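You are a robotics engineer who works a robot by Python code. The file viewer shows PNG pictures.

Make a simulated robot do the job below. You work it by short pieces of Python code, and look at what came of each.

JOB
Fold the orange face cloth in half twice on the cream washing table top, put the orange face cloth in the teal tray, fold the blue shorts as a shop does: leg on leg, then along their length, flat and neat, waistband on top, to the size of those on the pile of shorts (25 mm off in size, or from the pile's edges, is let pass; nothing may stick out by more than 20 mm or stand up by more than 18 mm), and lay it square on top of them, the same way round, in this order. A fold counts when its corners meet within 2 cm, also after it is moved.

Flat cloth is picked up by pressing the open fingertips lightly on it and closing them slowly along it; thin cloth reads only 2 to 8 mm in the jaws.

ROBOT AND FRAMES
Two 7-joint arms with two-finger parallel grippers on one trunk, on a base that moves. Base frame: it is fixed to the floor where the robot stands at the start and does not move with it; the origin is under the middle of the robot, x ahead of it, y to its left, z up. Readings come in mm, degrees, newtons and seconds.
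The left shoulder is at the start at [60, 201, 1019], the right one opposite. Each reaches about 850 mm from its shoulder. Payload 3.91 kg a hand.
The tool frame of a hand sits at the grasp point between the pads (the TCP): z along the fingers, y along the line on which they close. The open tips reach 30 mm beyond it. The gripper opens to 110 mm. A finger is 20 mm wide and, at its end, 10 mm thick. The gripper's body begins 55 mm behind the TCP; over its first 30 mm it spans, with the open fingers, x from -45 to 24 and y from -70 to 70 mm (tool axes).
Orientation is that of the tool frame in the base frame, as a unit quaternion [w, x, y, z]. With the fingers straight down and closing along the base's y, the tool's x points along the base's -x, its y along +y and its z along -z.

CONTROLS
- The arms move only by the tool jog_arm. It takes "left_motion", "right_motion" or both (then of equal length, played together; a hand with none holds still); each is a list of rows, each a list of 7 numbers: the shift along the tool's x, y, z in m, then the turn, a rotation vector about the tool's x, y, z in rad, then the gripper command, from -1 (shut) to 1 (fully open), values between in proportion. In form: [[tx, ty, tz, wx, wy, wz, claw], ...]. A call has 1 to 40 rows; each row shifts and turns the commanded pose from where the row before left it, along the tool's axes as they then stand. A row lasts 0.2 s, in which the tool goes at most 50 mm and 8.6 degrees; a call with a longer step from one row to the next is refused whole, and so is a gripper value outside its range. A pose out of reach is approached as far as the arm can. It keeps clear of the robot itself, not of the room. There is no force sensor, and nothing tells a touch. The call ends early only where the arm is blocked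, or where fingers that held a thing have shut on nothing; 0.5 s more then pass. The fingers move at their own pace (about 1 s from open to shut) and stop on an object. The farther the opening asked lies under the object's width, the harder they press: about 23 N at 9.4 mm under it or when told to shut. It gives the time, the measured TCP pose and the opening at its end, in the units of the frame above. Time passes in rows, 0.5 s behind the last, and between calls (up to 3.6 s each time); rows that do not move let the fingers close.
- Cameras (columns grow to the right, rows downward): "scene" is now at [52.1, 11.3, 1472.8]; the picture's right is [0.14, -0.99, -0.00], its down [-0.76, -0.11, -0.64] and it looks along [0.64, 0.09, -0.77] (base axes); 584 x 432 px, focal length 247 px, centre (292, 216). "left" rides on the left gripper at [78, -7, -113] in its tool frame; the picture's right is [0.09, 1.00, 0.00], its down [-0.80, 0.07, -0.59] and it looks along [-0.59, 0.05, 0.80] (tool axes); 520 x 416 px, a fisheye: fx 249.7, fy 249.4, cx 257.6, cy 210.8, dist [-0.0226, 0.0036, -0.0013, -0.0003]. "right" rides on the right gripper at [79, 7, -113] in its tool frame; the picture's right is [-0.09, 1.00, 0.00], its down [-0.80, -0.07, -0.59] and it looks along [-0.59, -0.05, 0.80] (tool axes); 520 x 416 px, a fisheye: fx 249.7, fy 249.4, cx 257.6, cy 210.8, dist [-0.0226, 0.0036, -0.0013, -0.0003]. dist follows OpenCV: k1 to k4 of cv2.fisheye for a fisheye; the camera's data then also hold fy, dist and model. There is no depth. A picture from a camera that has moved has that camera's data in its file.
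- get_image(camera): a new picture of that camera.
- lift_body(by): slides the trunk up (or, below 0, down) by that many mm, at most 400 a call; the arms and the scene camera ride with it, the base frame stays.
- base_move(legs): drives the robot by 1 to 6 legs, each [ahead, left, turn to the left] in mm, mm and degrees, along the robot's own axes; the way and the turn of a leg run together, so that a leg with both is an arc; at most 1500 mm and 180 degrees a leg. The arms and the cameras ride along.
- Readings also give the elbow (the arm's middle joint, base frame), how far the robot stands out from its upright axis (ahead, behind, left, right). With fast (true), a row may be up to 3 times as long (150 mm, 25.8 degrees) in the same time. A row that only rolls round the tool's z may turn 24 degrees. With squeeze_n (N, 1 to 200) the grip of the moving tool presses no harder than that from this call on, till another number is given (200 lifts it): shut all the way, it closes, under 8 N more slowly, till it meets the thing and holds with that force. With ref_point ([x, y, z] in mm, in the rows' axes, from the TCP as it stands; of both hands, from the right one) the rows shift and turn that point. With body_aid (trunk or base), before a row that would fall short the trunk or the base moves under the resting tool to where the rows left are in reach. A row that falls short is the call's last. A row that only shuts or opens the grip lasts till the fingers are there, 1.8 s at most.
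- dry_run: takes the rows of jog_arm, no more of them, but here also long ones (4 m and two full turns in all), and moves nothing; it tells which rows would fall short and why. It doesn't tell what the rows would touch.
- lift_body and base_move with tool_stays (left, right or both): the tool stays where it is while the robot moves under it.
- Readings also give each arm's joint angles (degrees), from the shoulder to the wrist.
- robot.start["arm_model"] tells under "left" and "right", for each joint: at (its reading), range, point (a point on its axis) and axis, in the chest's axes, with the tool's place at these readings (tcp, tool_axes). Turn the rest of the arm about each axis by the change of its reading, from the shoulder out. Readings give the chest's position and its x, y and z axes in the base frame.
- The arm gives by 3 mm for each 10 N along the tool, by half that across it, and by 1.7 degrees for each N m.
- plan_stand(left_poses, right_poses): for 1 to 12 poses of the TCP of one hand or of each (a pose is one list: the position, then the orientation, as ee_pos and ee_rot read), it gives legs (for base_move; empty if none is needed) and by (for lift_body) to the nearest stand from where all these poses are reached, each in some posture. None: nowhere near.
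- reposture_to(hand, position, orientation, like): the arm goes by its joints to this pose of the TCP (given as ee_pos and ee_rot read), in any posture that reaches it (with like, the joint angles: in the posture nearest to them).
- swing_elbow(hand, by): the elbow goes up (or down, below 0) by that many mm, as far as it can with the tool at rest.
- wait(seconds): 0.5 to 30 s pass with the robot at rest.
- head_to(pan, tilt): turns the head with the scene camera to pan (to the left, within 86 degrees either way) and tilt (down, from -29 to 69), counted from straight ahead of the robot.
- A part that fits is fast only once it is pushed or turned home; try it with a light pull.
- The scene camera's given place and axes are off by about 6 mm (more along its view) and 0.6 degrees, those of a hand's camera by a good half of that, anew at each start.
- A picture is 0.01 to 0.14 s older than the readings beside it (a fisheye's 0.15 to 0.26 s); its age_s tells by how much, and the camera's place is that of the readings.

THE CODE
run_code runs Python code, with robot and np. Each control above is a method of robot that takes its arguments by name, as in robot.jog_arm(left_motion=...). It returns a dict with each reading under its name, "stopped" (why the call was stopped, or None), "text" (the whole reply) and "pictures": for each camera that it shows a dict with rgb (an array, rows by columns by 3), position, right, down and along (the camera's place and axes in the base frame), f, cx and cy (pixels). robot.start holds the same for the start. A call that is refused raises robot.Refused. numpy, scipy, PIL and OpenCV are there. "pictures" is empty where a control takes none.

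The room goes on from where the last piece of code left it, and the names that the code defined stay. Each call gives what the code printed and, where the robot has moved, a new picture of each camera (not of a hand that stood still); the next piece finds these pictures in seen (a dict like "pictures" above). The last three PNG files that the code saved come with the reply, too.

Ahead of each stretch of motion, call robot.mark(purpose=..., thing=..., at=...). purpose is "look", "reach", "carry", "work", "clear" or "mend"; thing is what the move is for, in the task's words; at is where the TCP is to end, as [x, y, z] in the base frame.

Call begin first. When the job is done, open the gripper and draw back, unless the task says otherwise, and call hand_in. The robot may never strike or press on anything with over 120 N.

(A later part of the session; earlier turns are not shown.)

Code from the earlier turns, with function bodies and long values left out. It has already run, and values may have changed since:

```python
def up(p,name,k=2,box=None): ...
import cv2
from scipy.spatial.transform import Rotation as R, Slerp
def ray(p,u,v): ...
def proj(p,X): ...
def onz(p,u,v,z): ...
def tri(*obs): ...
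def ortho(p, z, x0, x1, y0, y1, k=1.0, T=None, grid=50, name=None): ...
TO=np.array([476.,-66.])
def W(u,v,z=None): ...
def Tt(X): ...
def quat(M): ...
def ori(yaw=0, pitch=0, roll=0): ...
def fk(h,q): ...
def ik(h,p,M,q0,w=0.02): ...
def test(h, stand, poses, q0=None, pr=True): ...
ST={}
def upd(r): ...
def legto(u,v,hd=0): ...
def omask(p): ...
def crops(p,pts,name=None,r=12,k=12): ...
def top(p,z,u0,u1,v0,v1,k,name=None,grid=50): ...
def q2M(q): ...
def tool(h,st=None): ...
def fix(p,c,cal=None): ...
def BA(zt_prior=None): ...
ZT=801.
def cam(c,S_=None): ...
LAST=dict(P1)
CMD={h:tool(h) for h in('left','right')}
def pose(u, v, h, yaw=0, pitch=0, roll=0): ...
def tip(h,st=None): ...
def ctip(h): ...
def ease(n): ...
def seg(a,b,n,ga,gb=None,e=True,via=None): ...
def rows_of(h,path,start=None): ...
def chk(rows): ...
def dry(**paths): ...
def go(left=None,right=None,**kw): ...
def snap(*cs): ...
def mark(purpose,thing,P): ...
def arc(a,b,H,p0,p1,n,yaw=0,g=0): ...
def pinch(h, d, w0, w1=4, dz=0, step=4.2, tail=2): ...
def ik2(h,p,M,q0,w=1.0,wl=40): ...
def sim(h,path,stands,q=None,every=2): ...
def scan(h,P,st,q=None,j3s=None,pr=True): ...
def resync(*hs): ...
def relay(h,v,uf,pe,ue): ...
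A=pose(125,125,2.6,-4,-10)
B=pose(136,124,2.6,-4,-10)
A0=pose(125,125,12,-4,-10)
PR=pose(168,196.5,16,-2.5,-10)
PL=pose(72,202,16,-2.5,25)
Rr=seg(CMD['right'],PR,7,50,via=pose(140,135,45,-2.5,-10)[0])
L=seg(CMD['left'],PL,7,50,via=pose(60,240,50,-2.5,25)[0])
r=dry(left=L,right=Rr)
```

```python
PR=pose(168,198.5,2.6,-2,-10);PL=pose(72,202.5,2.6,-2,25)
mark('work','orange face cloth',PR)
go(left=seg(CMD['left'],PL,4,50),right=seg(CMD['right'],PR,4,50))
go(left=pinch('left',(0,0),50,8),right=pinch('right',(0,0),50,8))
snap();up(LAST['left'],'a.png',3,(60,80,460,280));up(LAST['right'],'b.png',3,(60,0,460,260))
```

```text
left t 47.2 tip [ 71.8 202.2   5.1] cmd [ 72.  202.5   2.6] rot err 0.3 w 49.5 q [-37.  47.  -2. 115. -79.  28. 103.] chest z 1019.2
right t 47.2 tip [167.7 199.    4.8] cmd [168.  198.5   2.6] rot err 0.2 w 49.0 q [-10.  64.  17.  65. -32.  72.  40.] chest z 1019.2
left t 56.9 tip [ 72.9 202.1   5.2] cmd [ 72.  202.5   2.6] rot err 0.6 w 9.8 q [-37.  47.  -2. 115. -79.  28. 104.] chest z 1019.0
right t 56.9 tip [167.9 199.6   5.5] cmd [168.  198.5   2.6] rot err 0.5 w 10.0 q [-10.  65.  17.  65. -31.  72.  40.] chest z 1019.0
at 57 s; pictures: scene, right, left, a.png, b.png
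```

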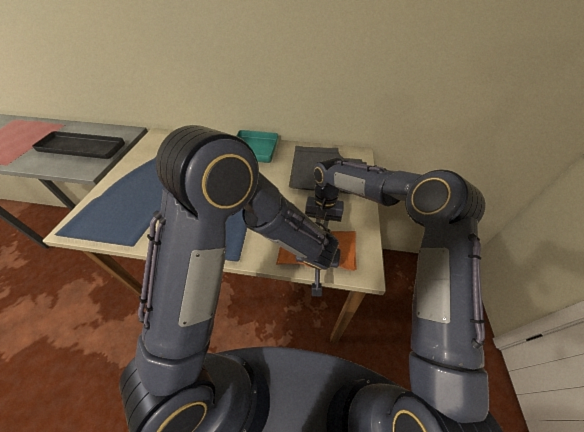

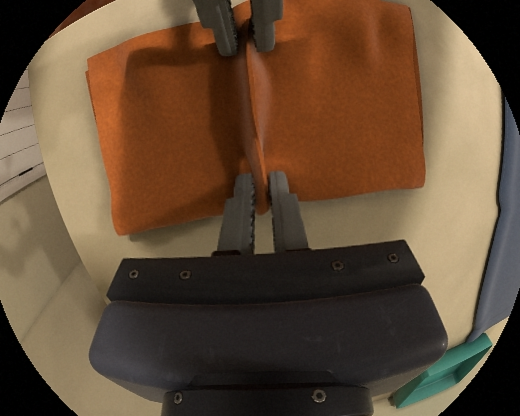

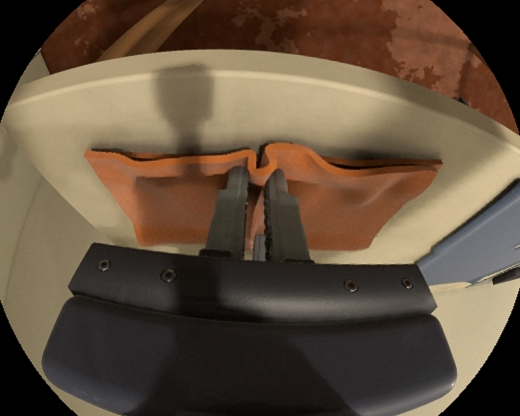

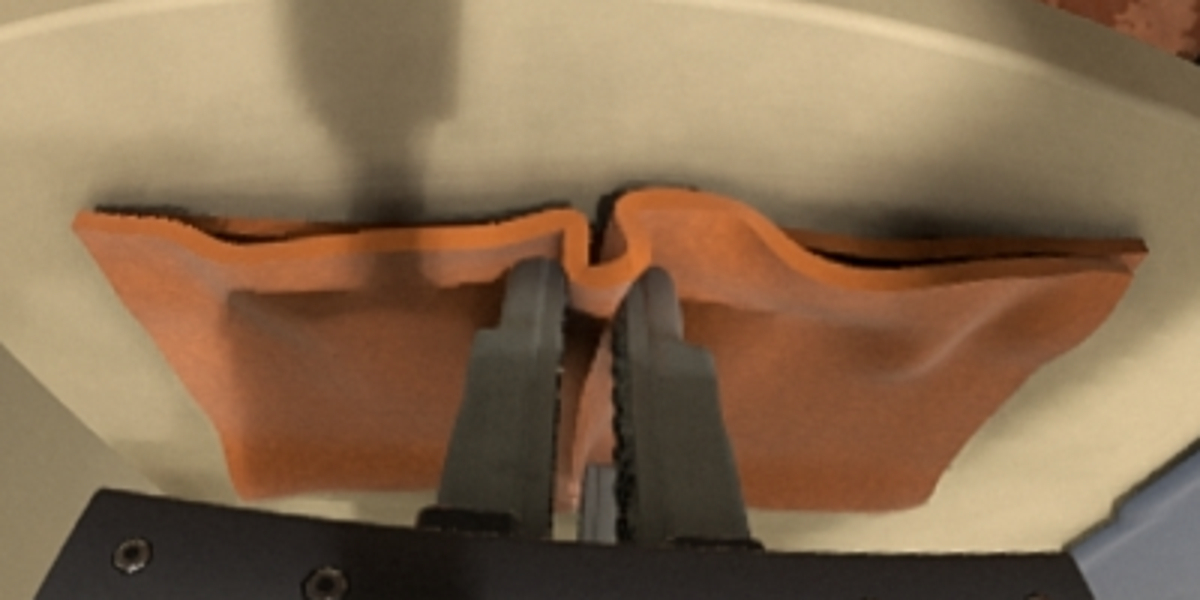

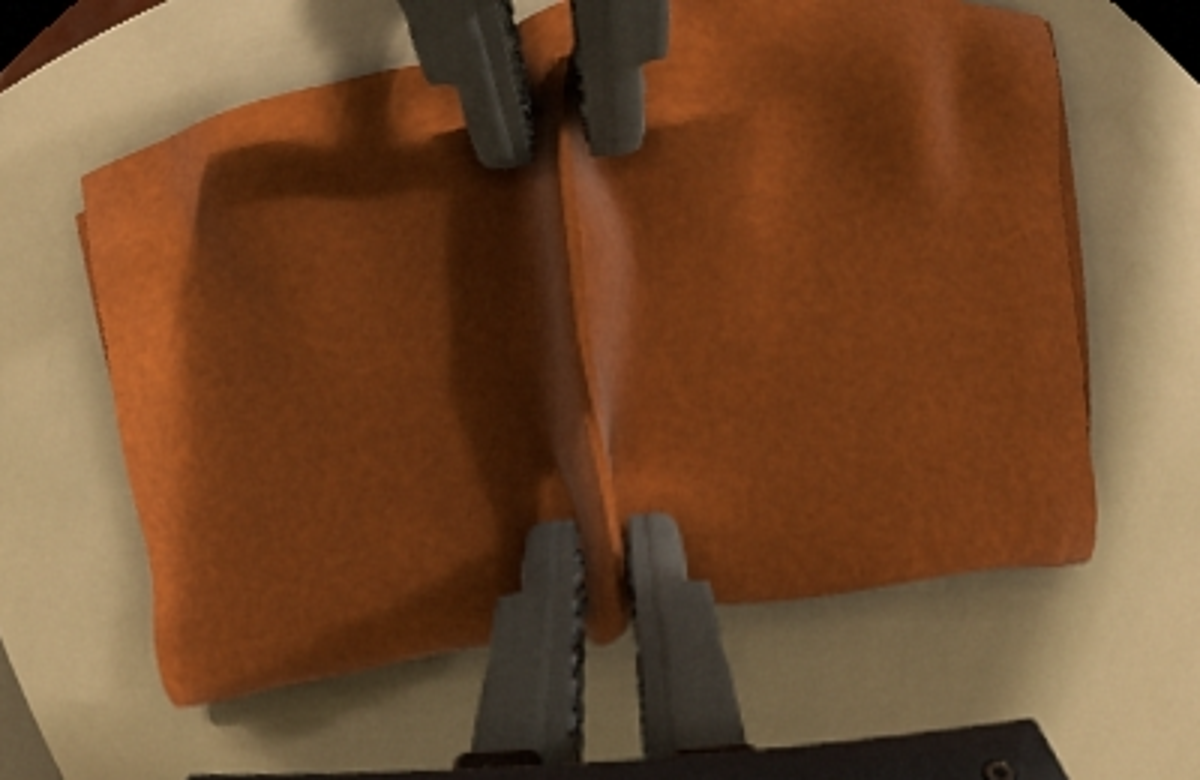

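```python
top(cam('right'),ZT+4,0,260,20,400,3,'c.png',grid=20)
PR=pose(172,135,138,-2,-10);PL=pose(76,139,138,-2,25)
Rr=seg(CMD['right'],PR,9,0,via=CMD['right'][0]+[0,0,100]);L=seg(CMD['left'],PL,9,0,via=CMD['left'][0]+[0,0,100])
r=dry(left=L,right=Rr)
if 'every row' in r['text']:
    mark('work','orange face cloth',PR);go(left=L,right=Rr);snap()
    up(LAST['left'],'a.png',3,(100,0,420,260));up(LAST['right'],'b.png',3,(100,0,420,260))
```

```text
every row is in reach
left t 59.2 tip [ 75.8 138.8 138.4] cmd [ 76. 139. 138.] rot err 0.4 w 8.8 q [-38.  38.  13. 101. -53.  52.  79.] chest z 1017.8
right t 59.2 tip [171.1 134.8 138.2] cmd [172. 135. 138.] rot err 0.4 w 7.8 q [ -9.  50.  18.  63. -27.  87.  33.] chest z 1017.8
at 60 s; pictures: scene, right, left, c.png, a.png, b.png
```

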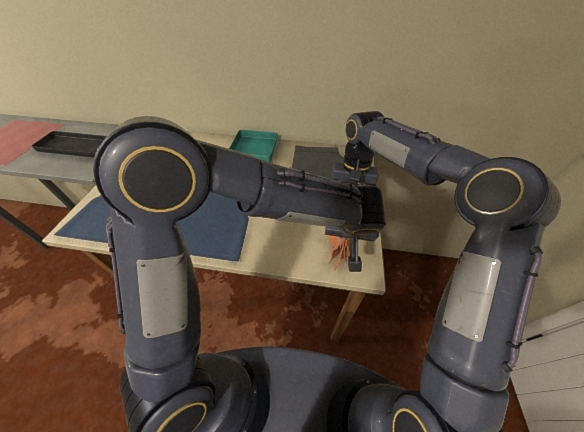

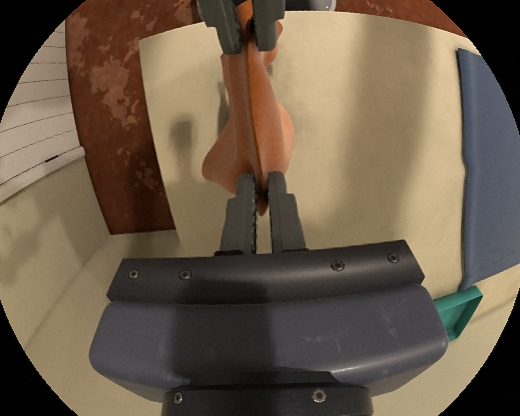

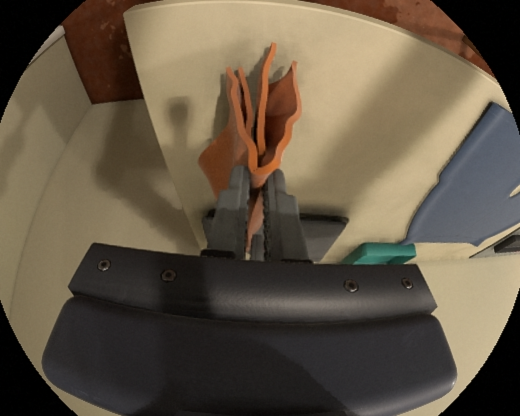

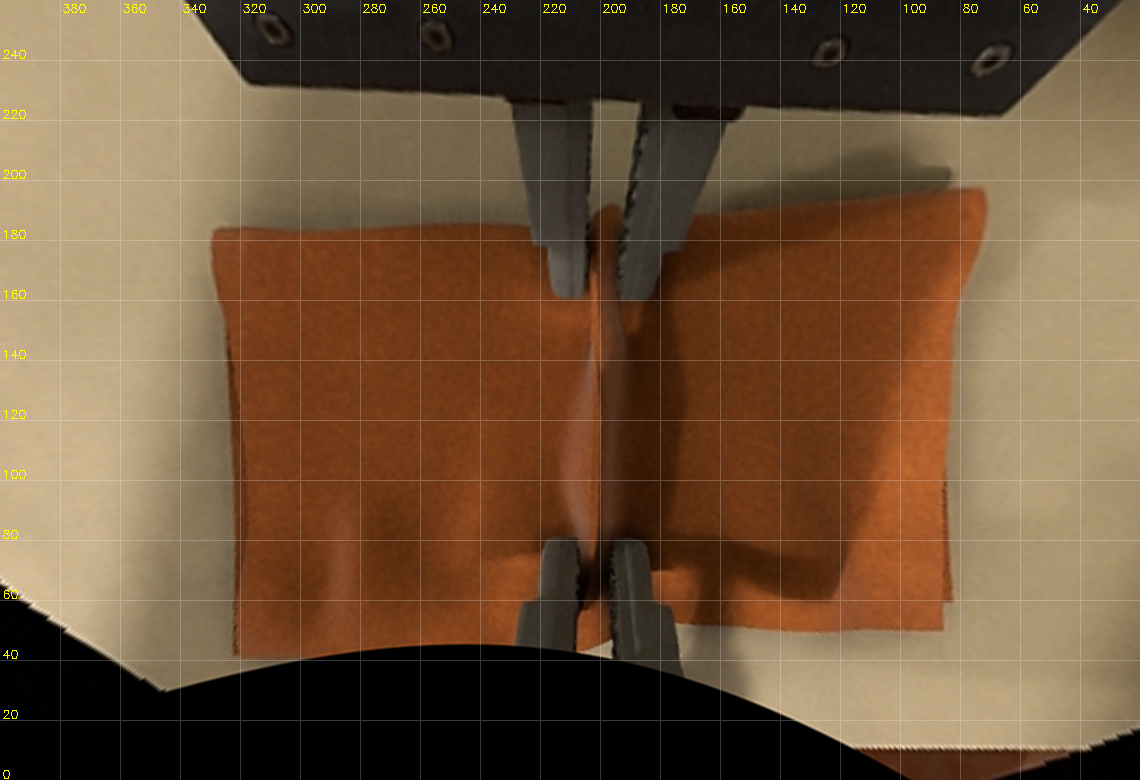

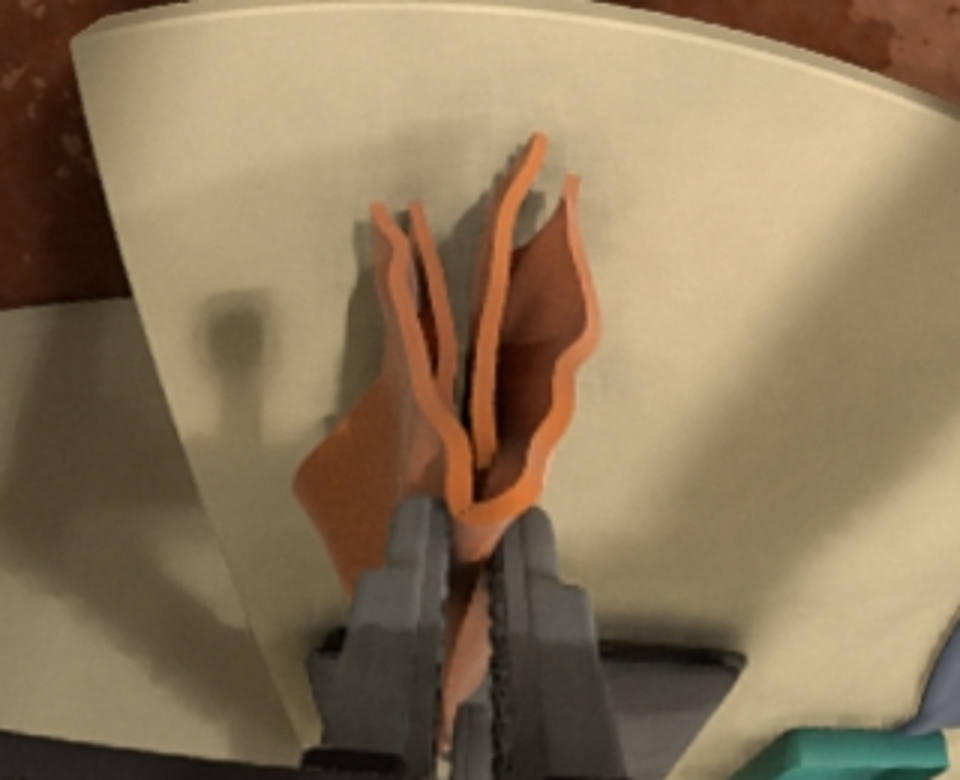

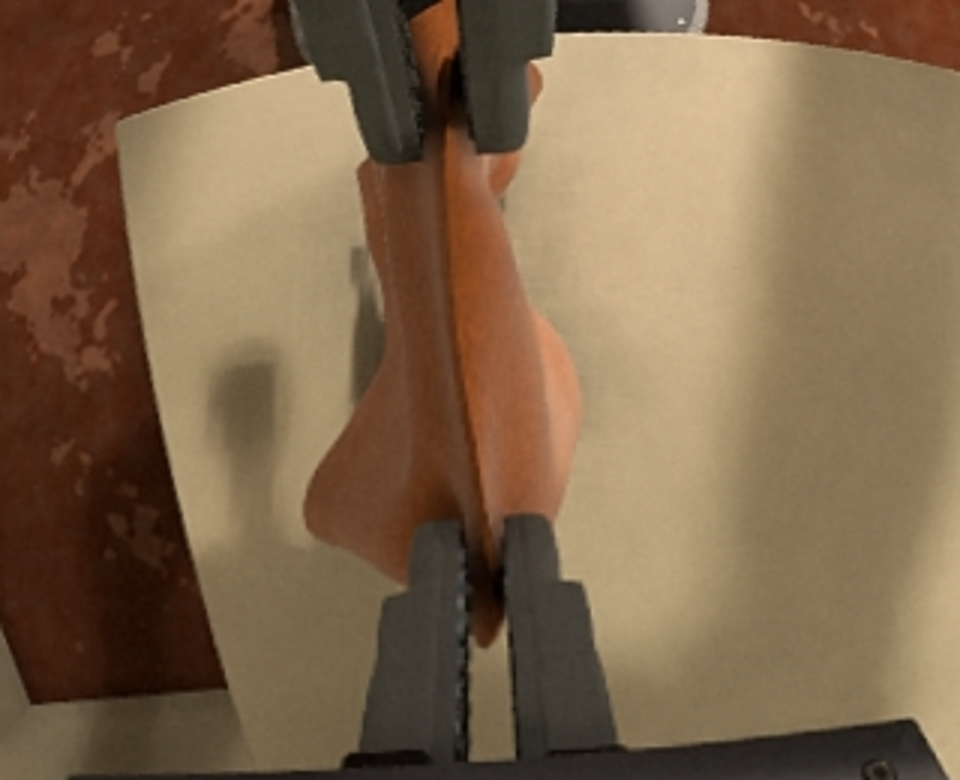

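```python
EU=np.r_[W(1,0)-TO,0];EV=np.r_[W(0,1)-TO,0];EZ=np.array([0,0,1.])
def tippt(P): return P[0]+30*P[1][:,2]
def rigid(P,piv,d,rv):
    Q=R.from_rotvec(np.radians(np.asarray(rv,float))).as_matrix()
    return piv+Q@(P[0]-piv)+d[0]*EU+d[1]*EV+d[2]*EZ,Q@P[1]
from scipy.interpolate import PchipInterpolator
def curve(keys,n):
    K=np.array(keys,float);f=PchipInterpolator(K[:,0],K[:,1:]);return f(np.linspace(K[0,0],K[-1,0],n+1)[1:])
base={h:CMD[h] for h in CMD};piv=(tippt(base['left'])+tippt(base['right']))/2;print(Tt(piv)-[0,0,ZT])
ax=tippt(base['right'])-tippt(base['left']);ax[2]=0;ax/=np.linalg.norm(ax)
h0=piv[2]-ZT
# row, dv, height, roll
K=[(0,0,h0,0),(5,-35,h0-4,-25),(10,25,105,-25),(15,85,62,-25),(20,132,14,-25)]
pa={h:[(*rigid(base[h],piv,(4*(dv+35)/167,dv,hh-h0),ax*ro),0) for dv,hh,ro in curve(K,20)] for h in base}
r=dry(**pa)
if 'every row' in r['text']:
    mark('work','orange face cloth',pa['right'][-1]);go(**pa);snap()
    top(cam('left'),ZT+6,0,260,20,400,3,'a.png',grid=20);top(cam('right'),ZT+6,0,260,20,400,3,'b.png',grid=20)
```

```text
[124.  137.  140.8]
every row is in reach
left t 65.5 tip [ 80.5 271.6  12.4] cmd [ 80.  271.5  11.5] rot err 0.3 w 8.2 q [-28.  39. -24. 126. -62. -17.  76.] chest z 1018.1
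right t 65.5 tip [175.1 266.4  13.4] cmd [176.  266.5  11.4] rot err 0.4 w 7.8 q [-30.  88.  10.  26. -39. 103.  44.] chest z 1018.1
at 66 s; pictures: scene, right, left, a.png, b.png
```

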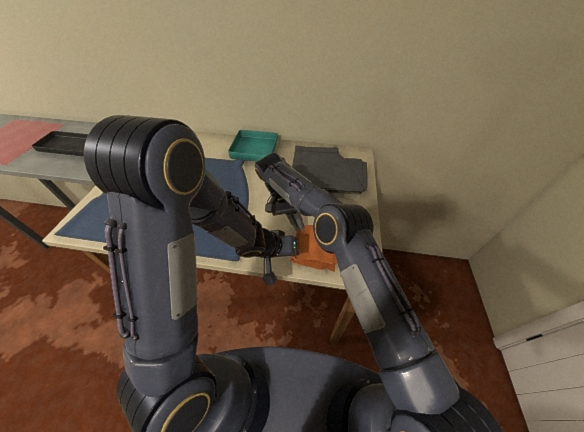

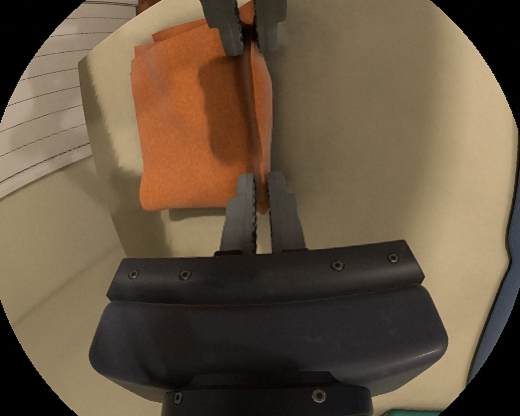

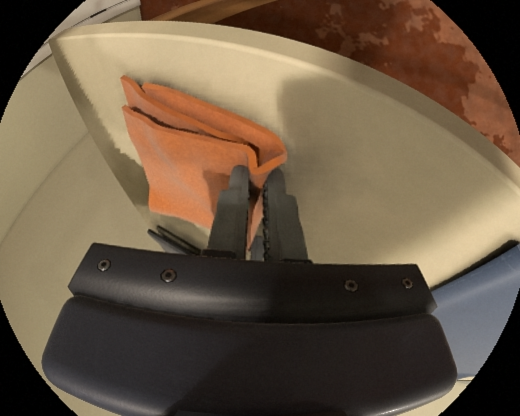

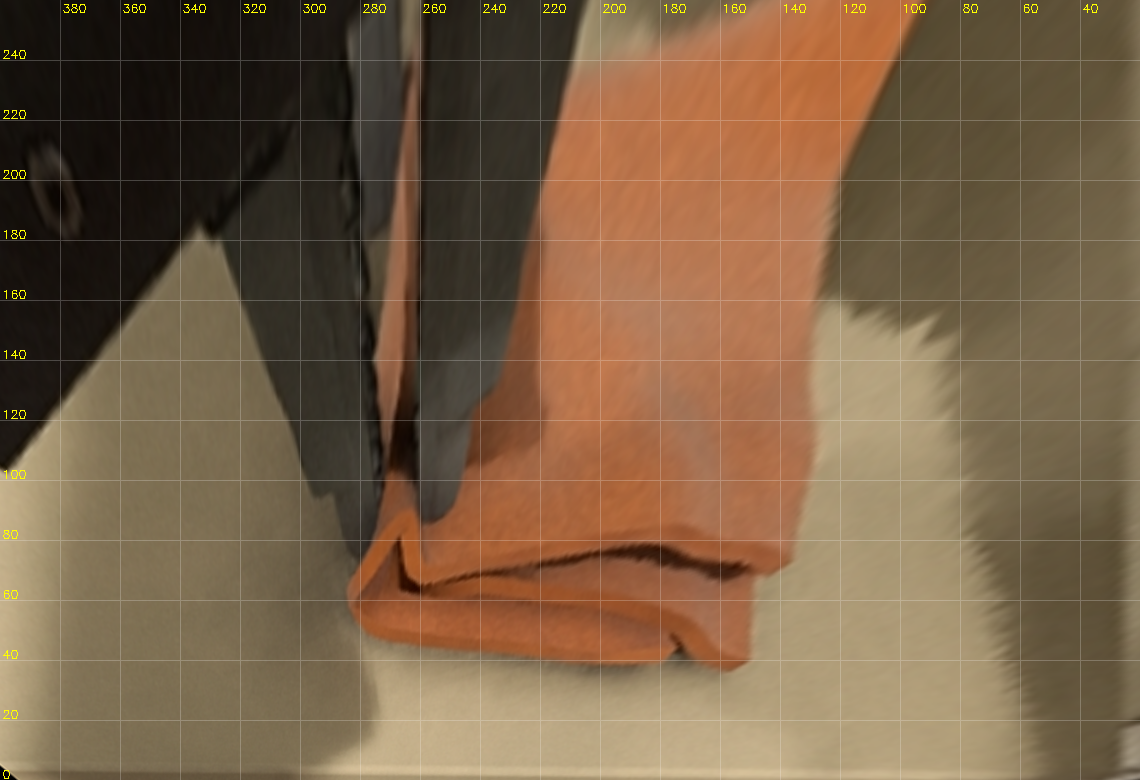

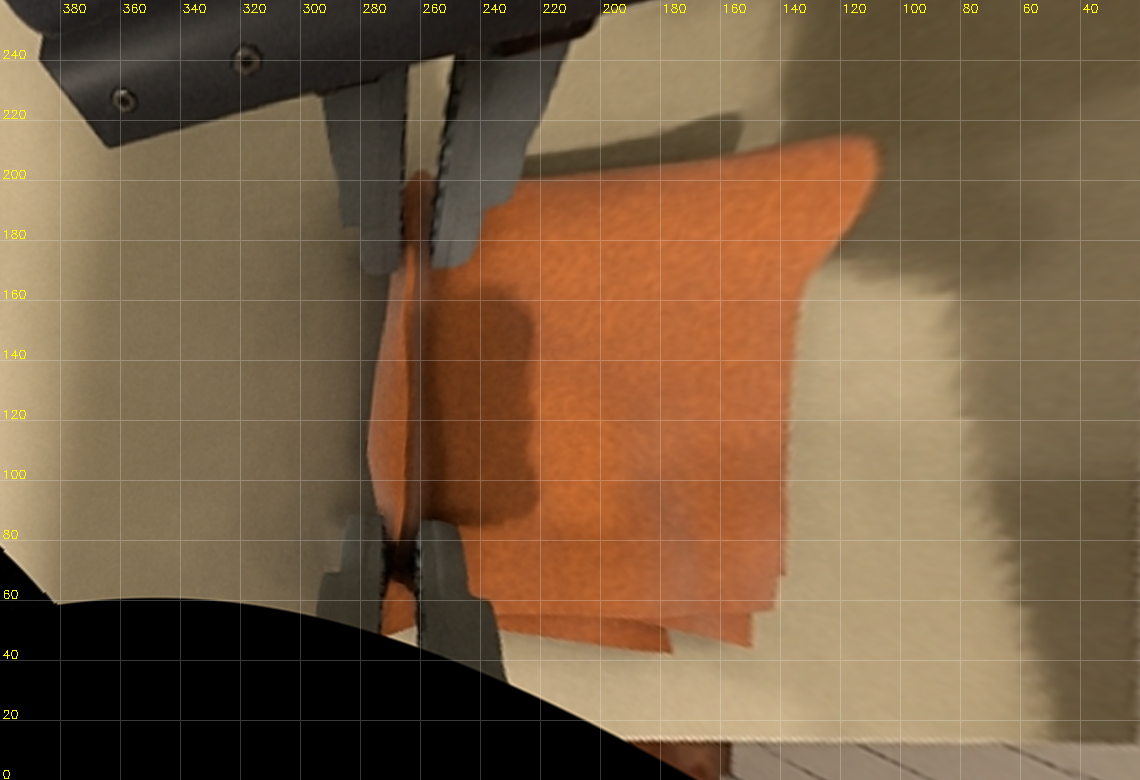

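```python
P5=dict(LAST)
up(LAST['left'],'a.png',6,(110,60,300,240));up(LAST['right'],'b.png',5,(100,0,300,230));up(LAST['scene'],'c.png',12,(270,210,360,280))
```

```text
at 66 s; pictures: a.png, b.png, c.png
```

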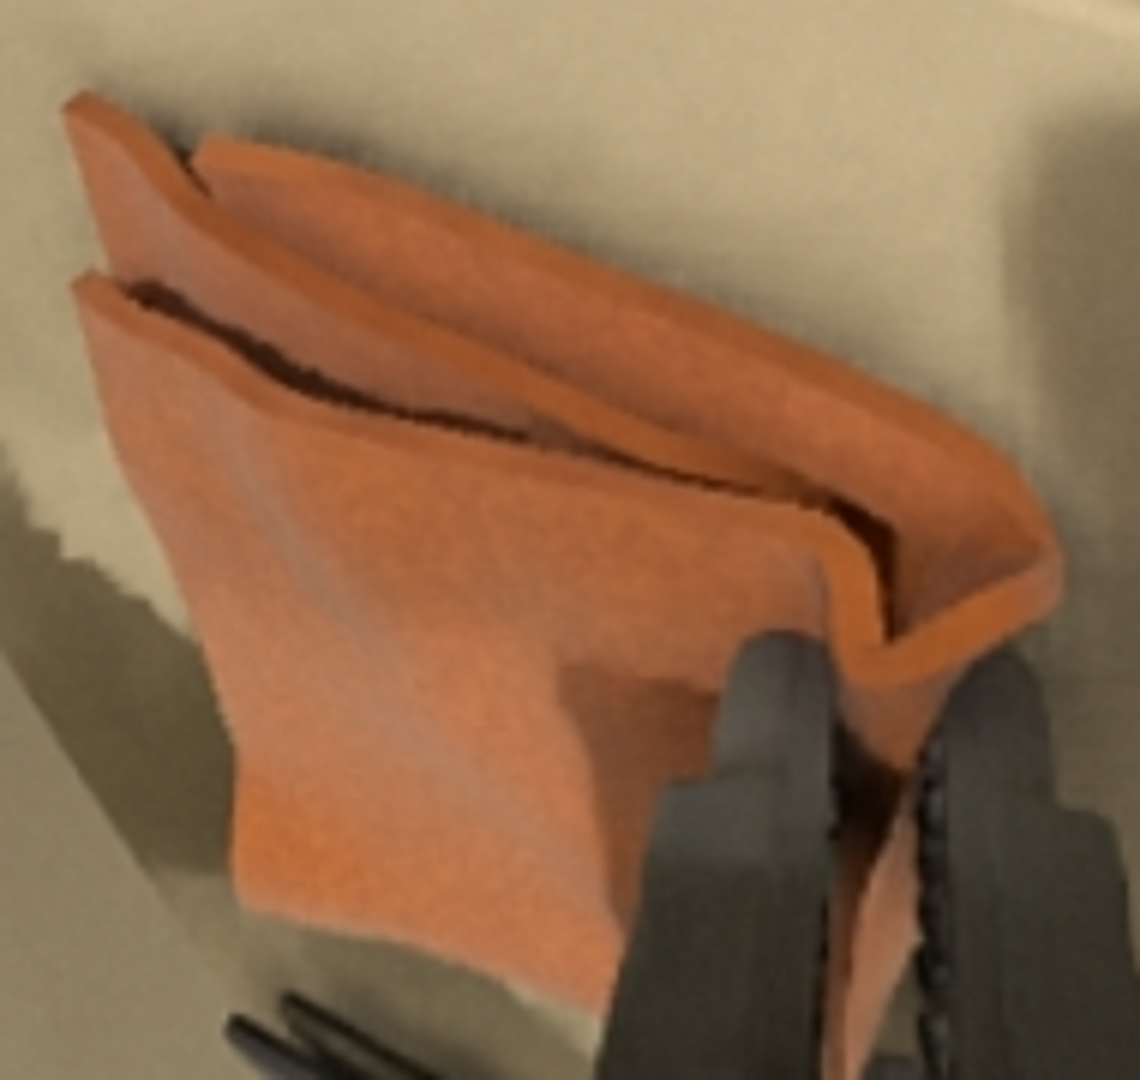

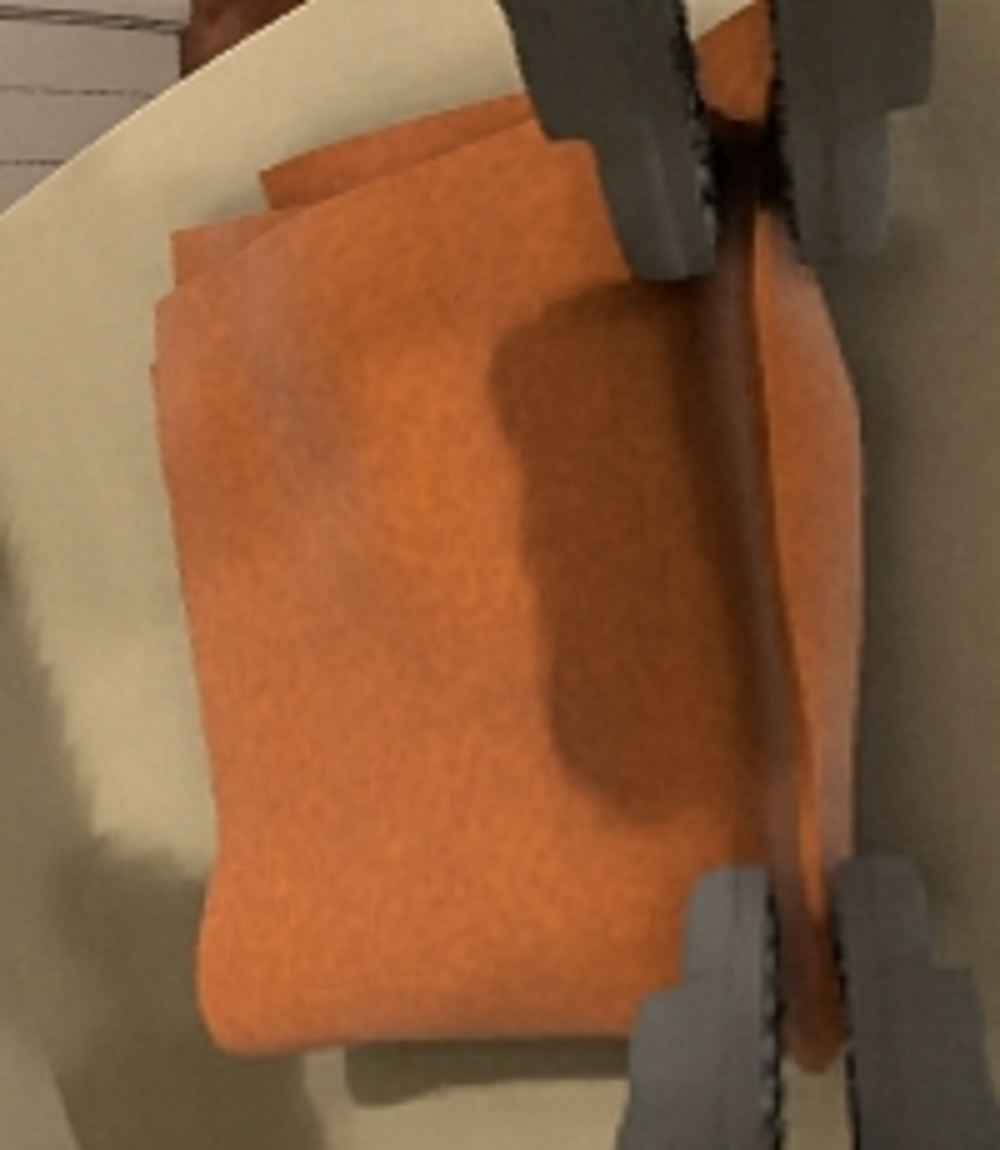

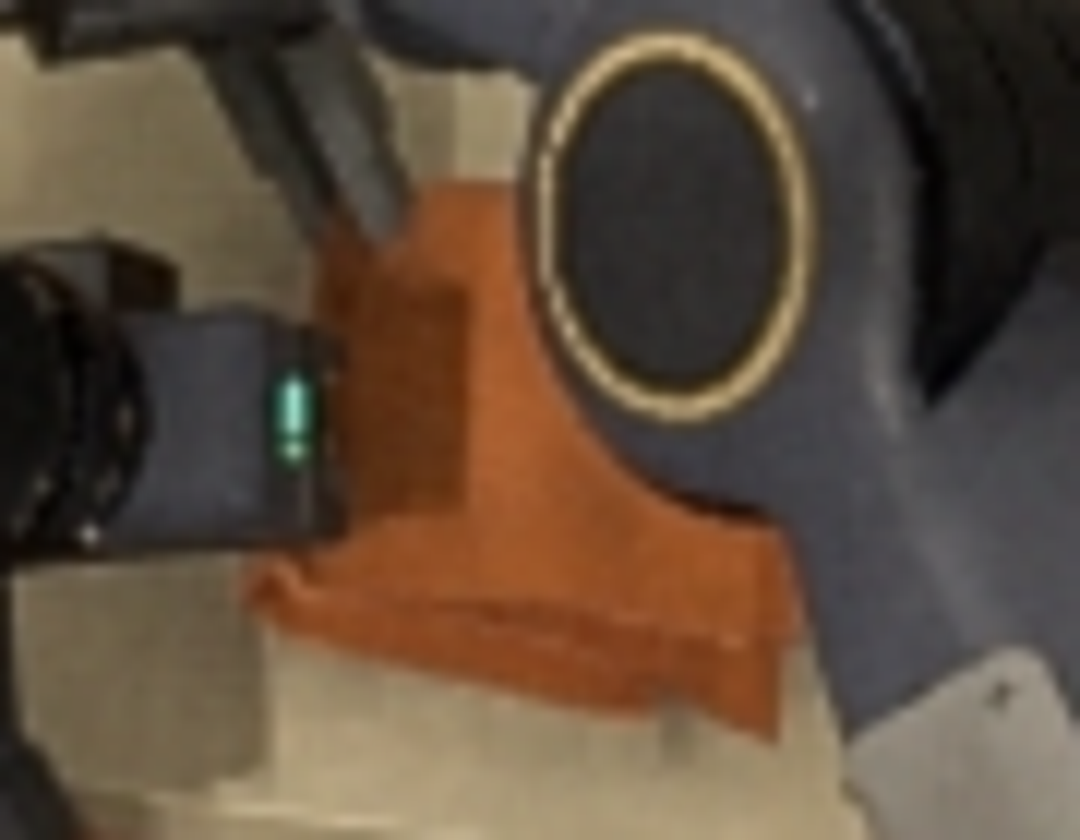

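```python
cl_,cr_=cam('left'),cam('right')
def T2(a,b):
    X,e=tri((cl_,110+a[0]/6,60+a[1]/6),(cr_,100+b[0]/5,b[1]/5));return Tt(X)-[0,0,ZT],e
print('L1',T2((195,160),(260,175)));print('L2',T2((62,108),(171,233)));print('L4',T2((73,288),(157,305)));print('far top',T2((238,895),(210,1045)))
for n,a,z in[('apex',(865,665),20),('apex',(865,665),24),('bulge',(1050,570),8),('bulge2',(1000,470),2),('foot',(835,525),10),('L4hump',(270,410),17)]: print(n,Tt(onz(cl_,110+a[0]/6,60+a[1]/6,ZT+z))-[0,0,ZT])
print('L3',Tt(onz(cr_,100+152/5,368/5,ZT+7)))
up(cv2.convertScaleAbs(LAST['left']['rgb'],alpha=1.5,beta=-40),'a.png',16,(115,68,185,125))
```

```text
L1 (array([ 42.9, 176.5,   6.5]), [0.1, 0.1])
L2 (array([ 42.3, 145.4,   2.9]), [0.2, 0.2])
L4 (array([ 60.8, 155.2,  15.7]), [0.3, 0.3])
far top (array([197.1, 146.7,  32.5]), [0.9, 0.9])
apex [ 66.8 271.1  20. ]
apex [ 61.2 273.   24. ]
bulge [ 58.  283.3   8. ]
bulge2 [ 54.4 275.1   2. ]
foot [ 61.5 262.2  10. ]
L4hump [ 69.2 191.   17. ]
L3 [ 69.2 140.2 808. ]
at 66 s; pictures: a.png
```

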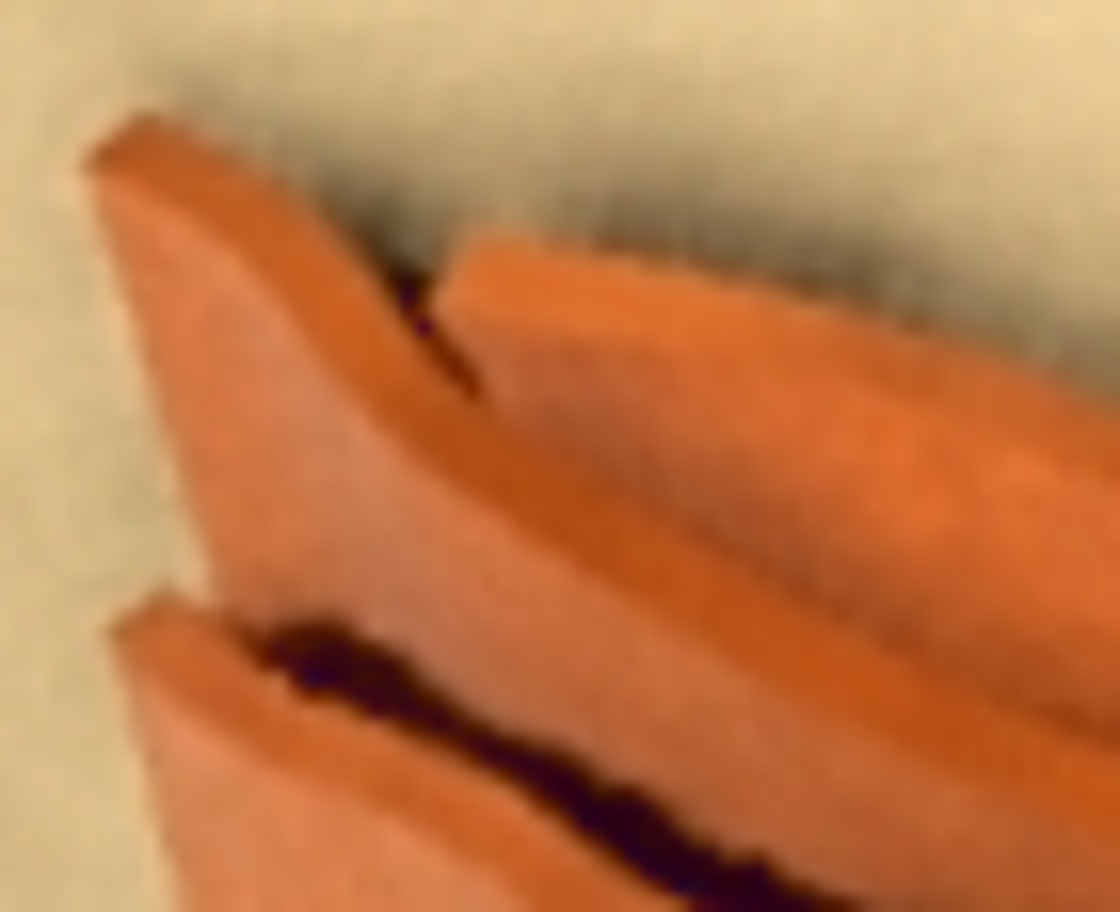

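```python
a=CMD['right'];b=(a[0]+4*EV+2*EZ,a[1]);c=(a[0]+12*EV+42*EZ,a[1])
PR=pose(80,150,42,0,5,18)
Rr=seg(a,b,3,8,30,e=False)+seg(b,c,2,30,36,e=False)+seg(c,PR,9,36,40,via=pose(170,170,80,0,0,0)[0])
r=dry(right=Rr)
if 'every row' in r['text']:
    mark('mend','orange face cloth',PR);go(right=Rr);snap()
    top(cam('left'),ZT+6,0,260,60,360,4,'a.png',grid=20);top(cam('right'),ZT+6,0,260,60,360,4,'b.png',grid=20)
    up(LAST['right'],'c.png',6,(200,70,400,250))
```

```text
every row is in reach
right t 69.0 tip [ 80.3 149.6  42.7] cmd [ 80. 150.  42.] rot err 0.3 w 39.0 q [  7.  37.  25. 110. -32.  35.  38.] chest z 1018.8
at 69 s; pictures: scene, right, a.png, b.png, c.png
```

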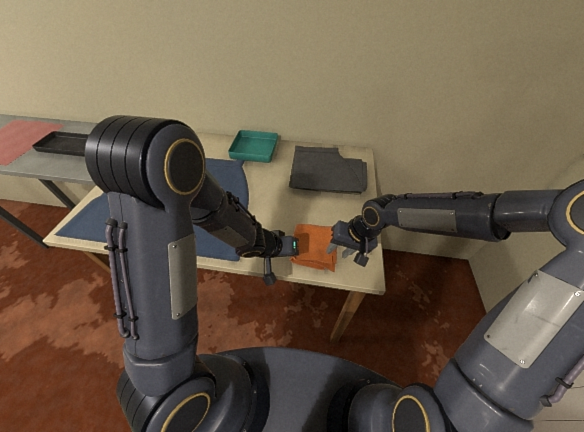

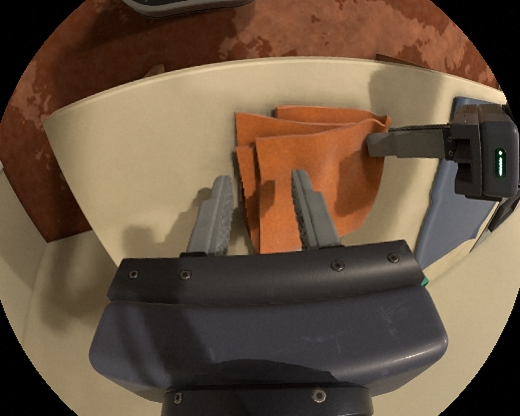

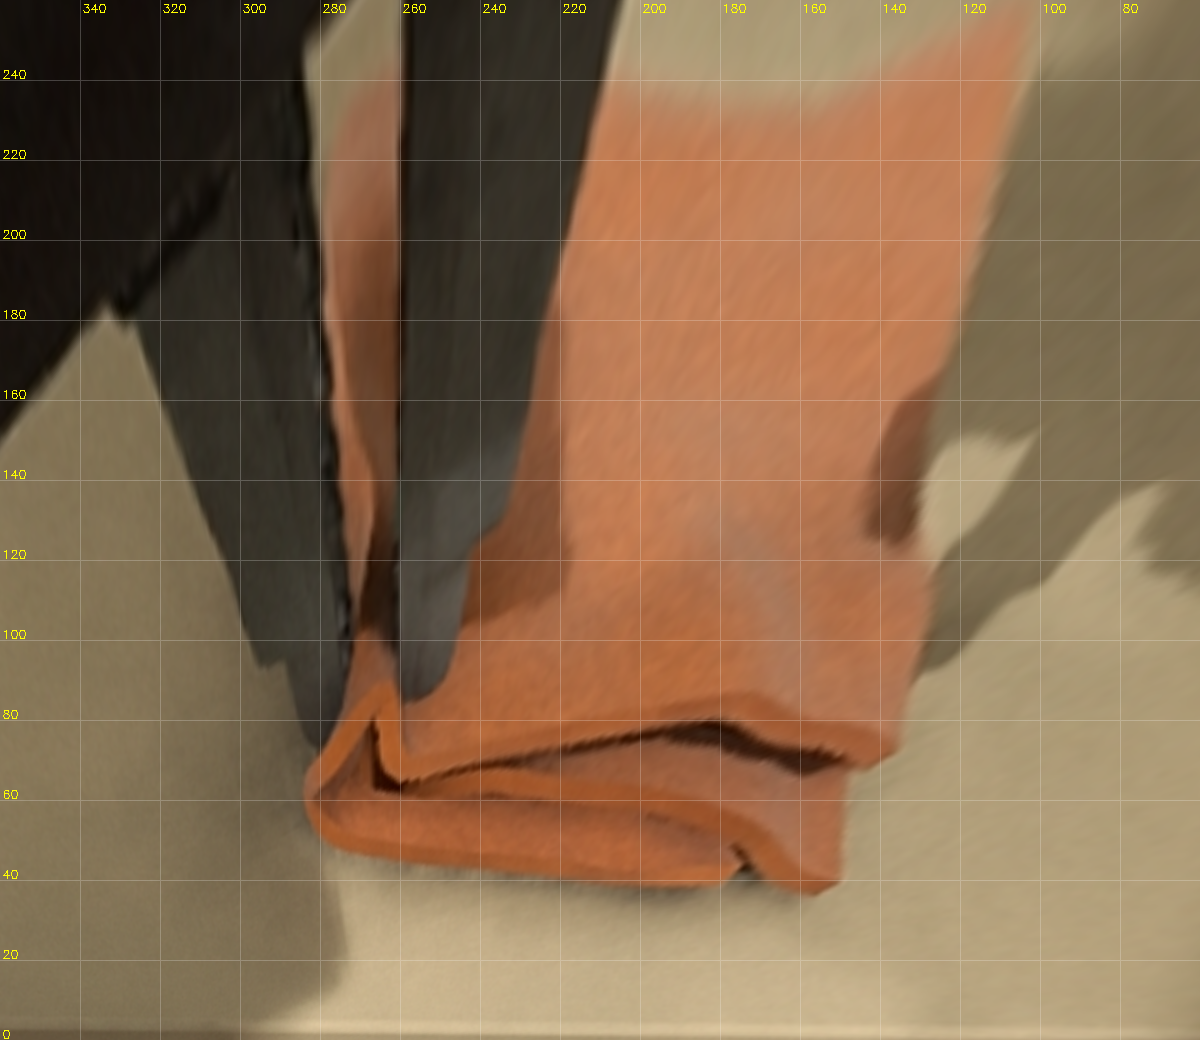

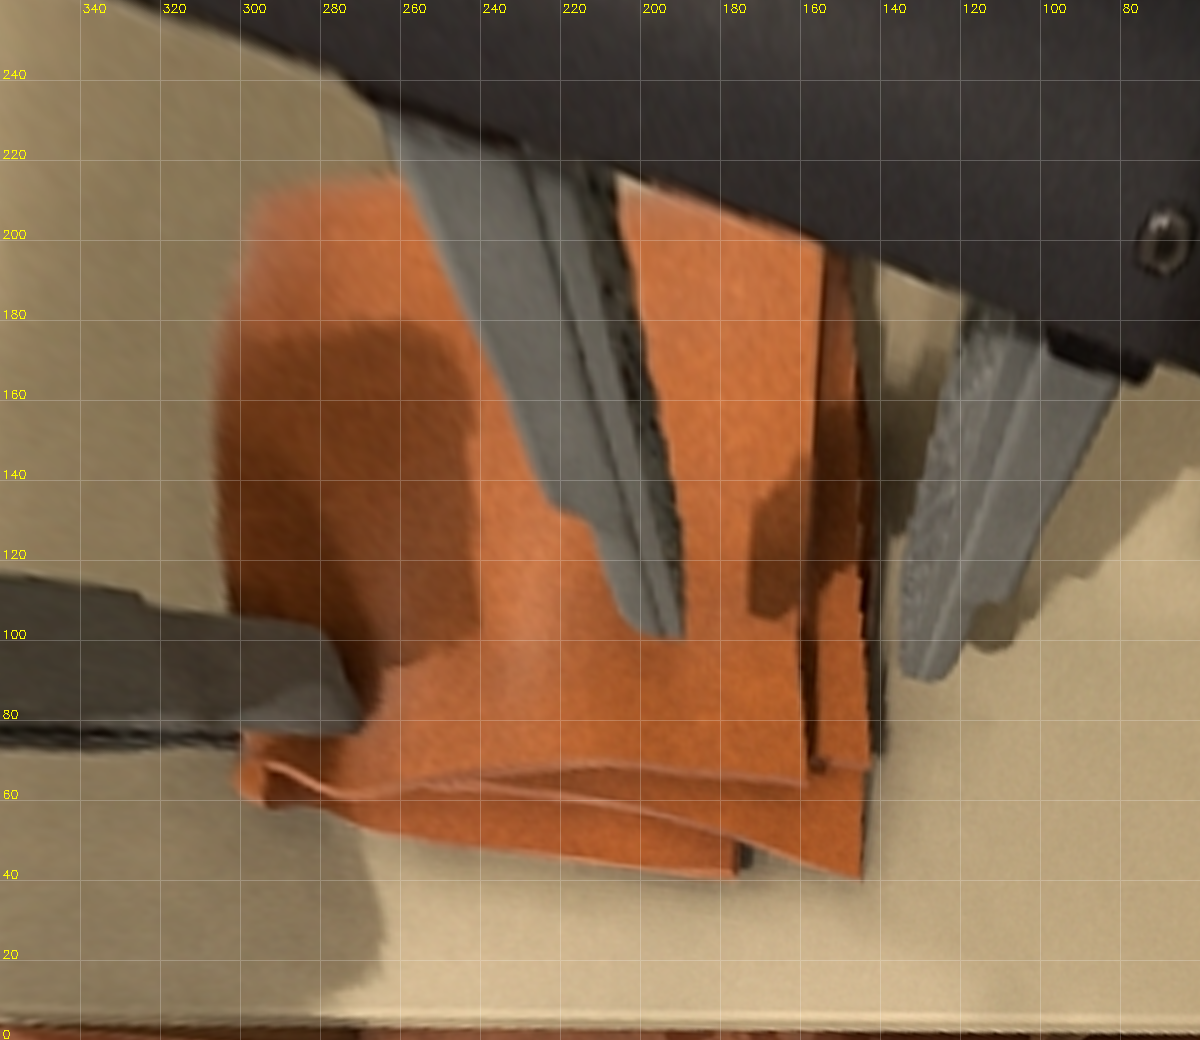

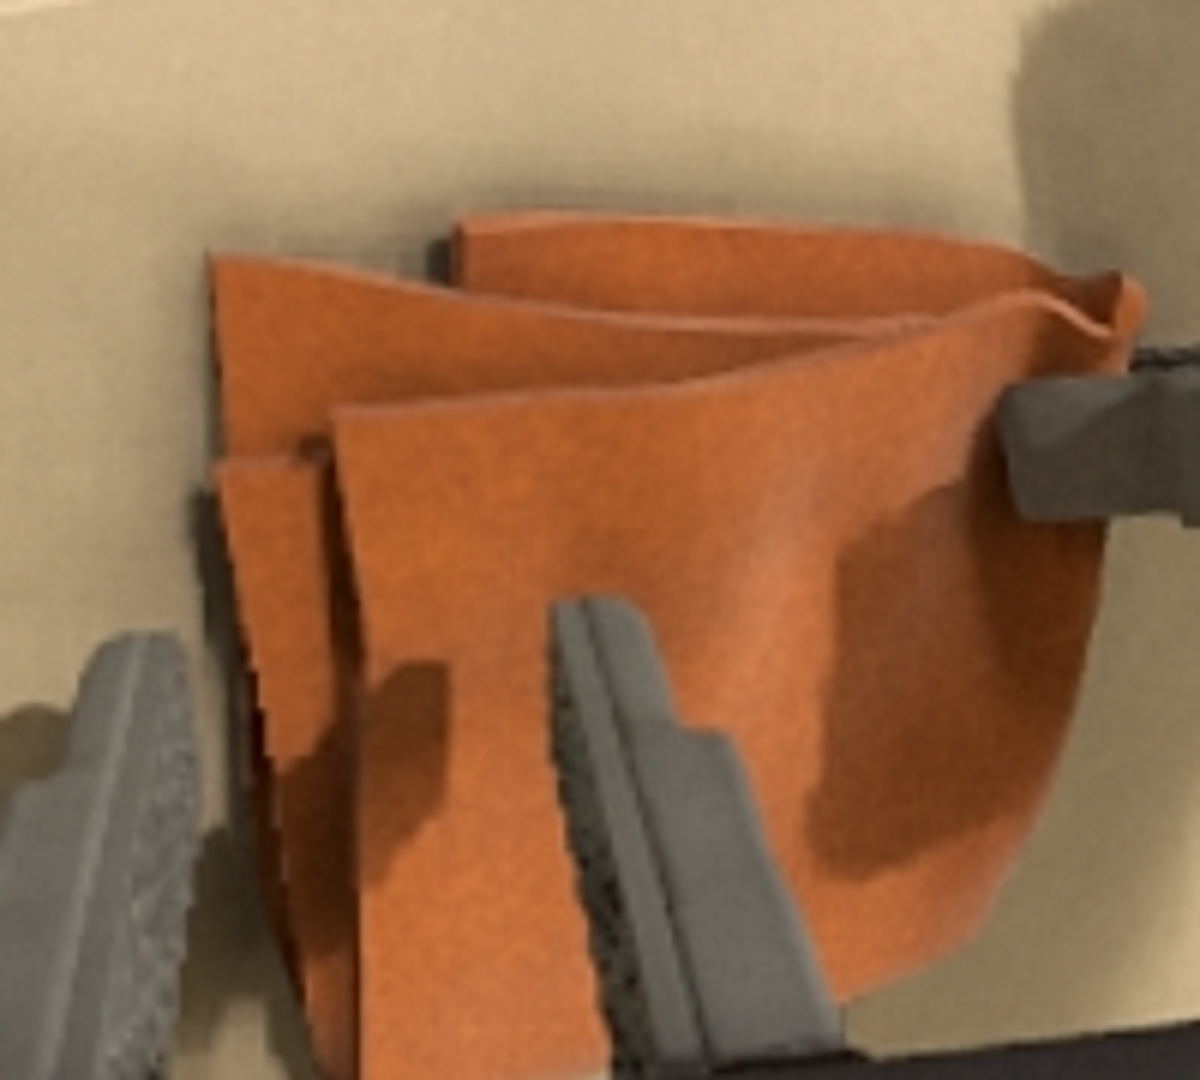

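```python
def fpose(side,u,v,h,w,yaw=0,pitch=0,roll=0):
    # pose that puts the inner tip edge of the finger on tool side +1/-1 at (u,v,h)
    M=ori(yaw,pitch,roll);return W(u,v,ZT+h+9.5*abs(M[2,0]))-M@np.array([0,side*w/2,30]),M
w0=42;VF=179
A0=fpose(1,81,VF,24,w0,0,0,8.5);A=fpose(1,81,VF,9.0,w0,0,0,8.5)
mark('mend','orange face cloth',A)
go(right=seg(CMD['right'],A0,3,40,w0)+seg(A0,A,3,w0))
p,M=tool('right');print([Tt(p+M@[0,sg*ST['right_gripper_width']/2,30])-[0,0,ZT] for sg in(1,-1)])
snap('left','right');up(LAST['right'],'c.png',6,(190,80,390,260));up(LAST['left'],'a.png',6,(70,60,290,240))
```

```text
right t 70.6 tip [ 81.  158.4   7.9] cmd [ 81.  158.2   5.9] rot err 0.2 w 42.0 q [ -2.  45.  19. 104. -38.  43.  46.] chest z 1017.7
[array([ 81. , 179.2,  11.1]), array([ 81. , 137.6,   4.8])]
at 71 s; pictures: scene, right, c.png, a.png
```

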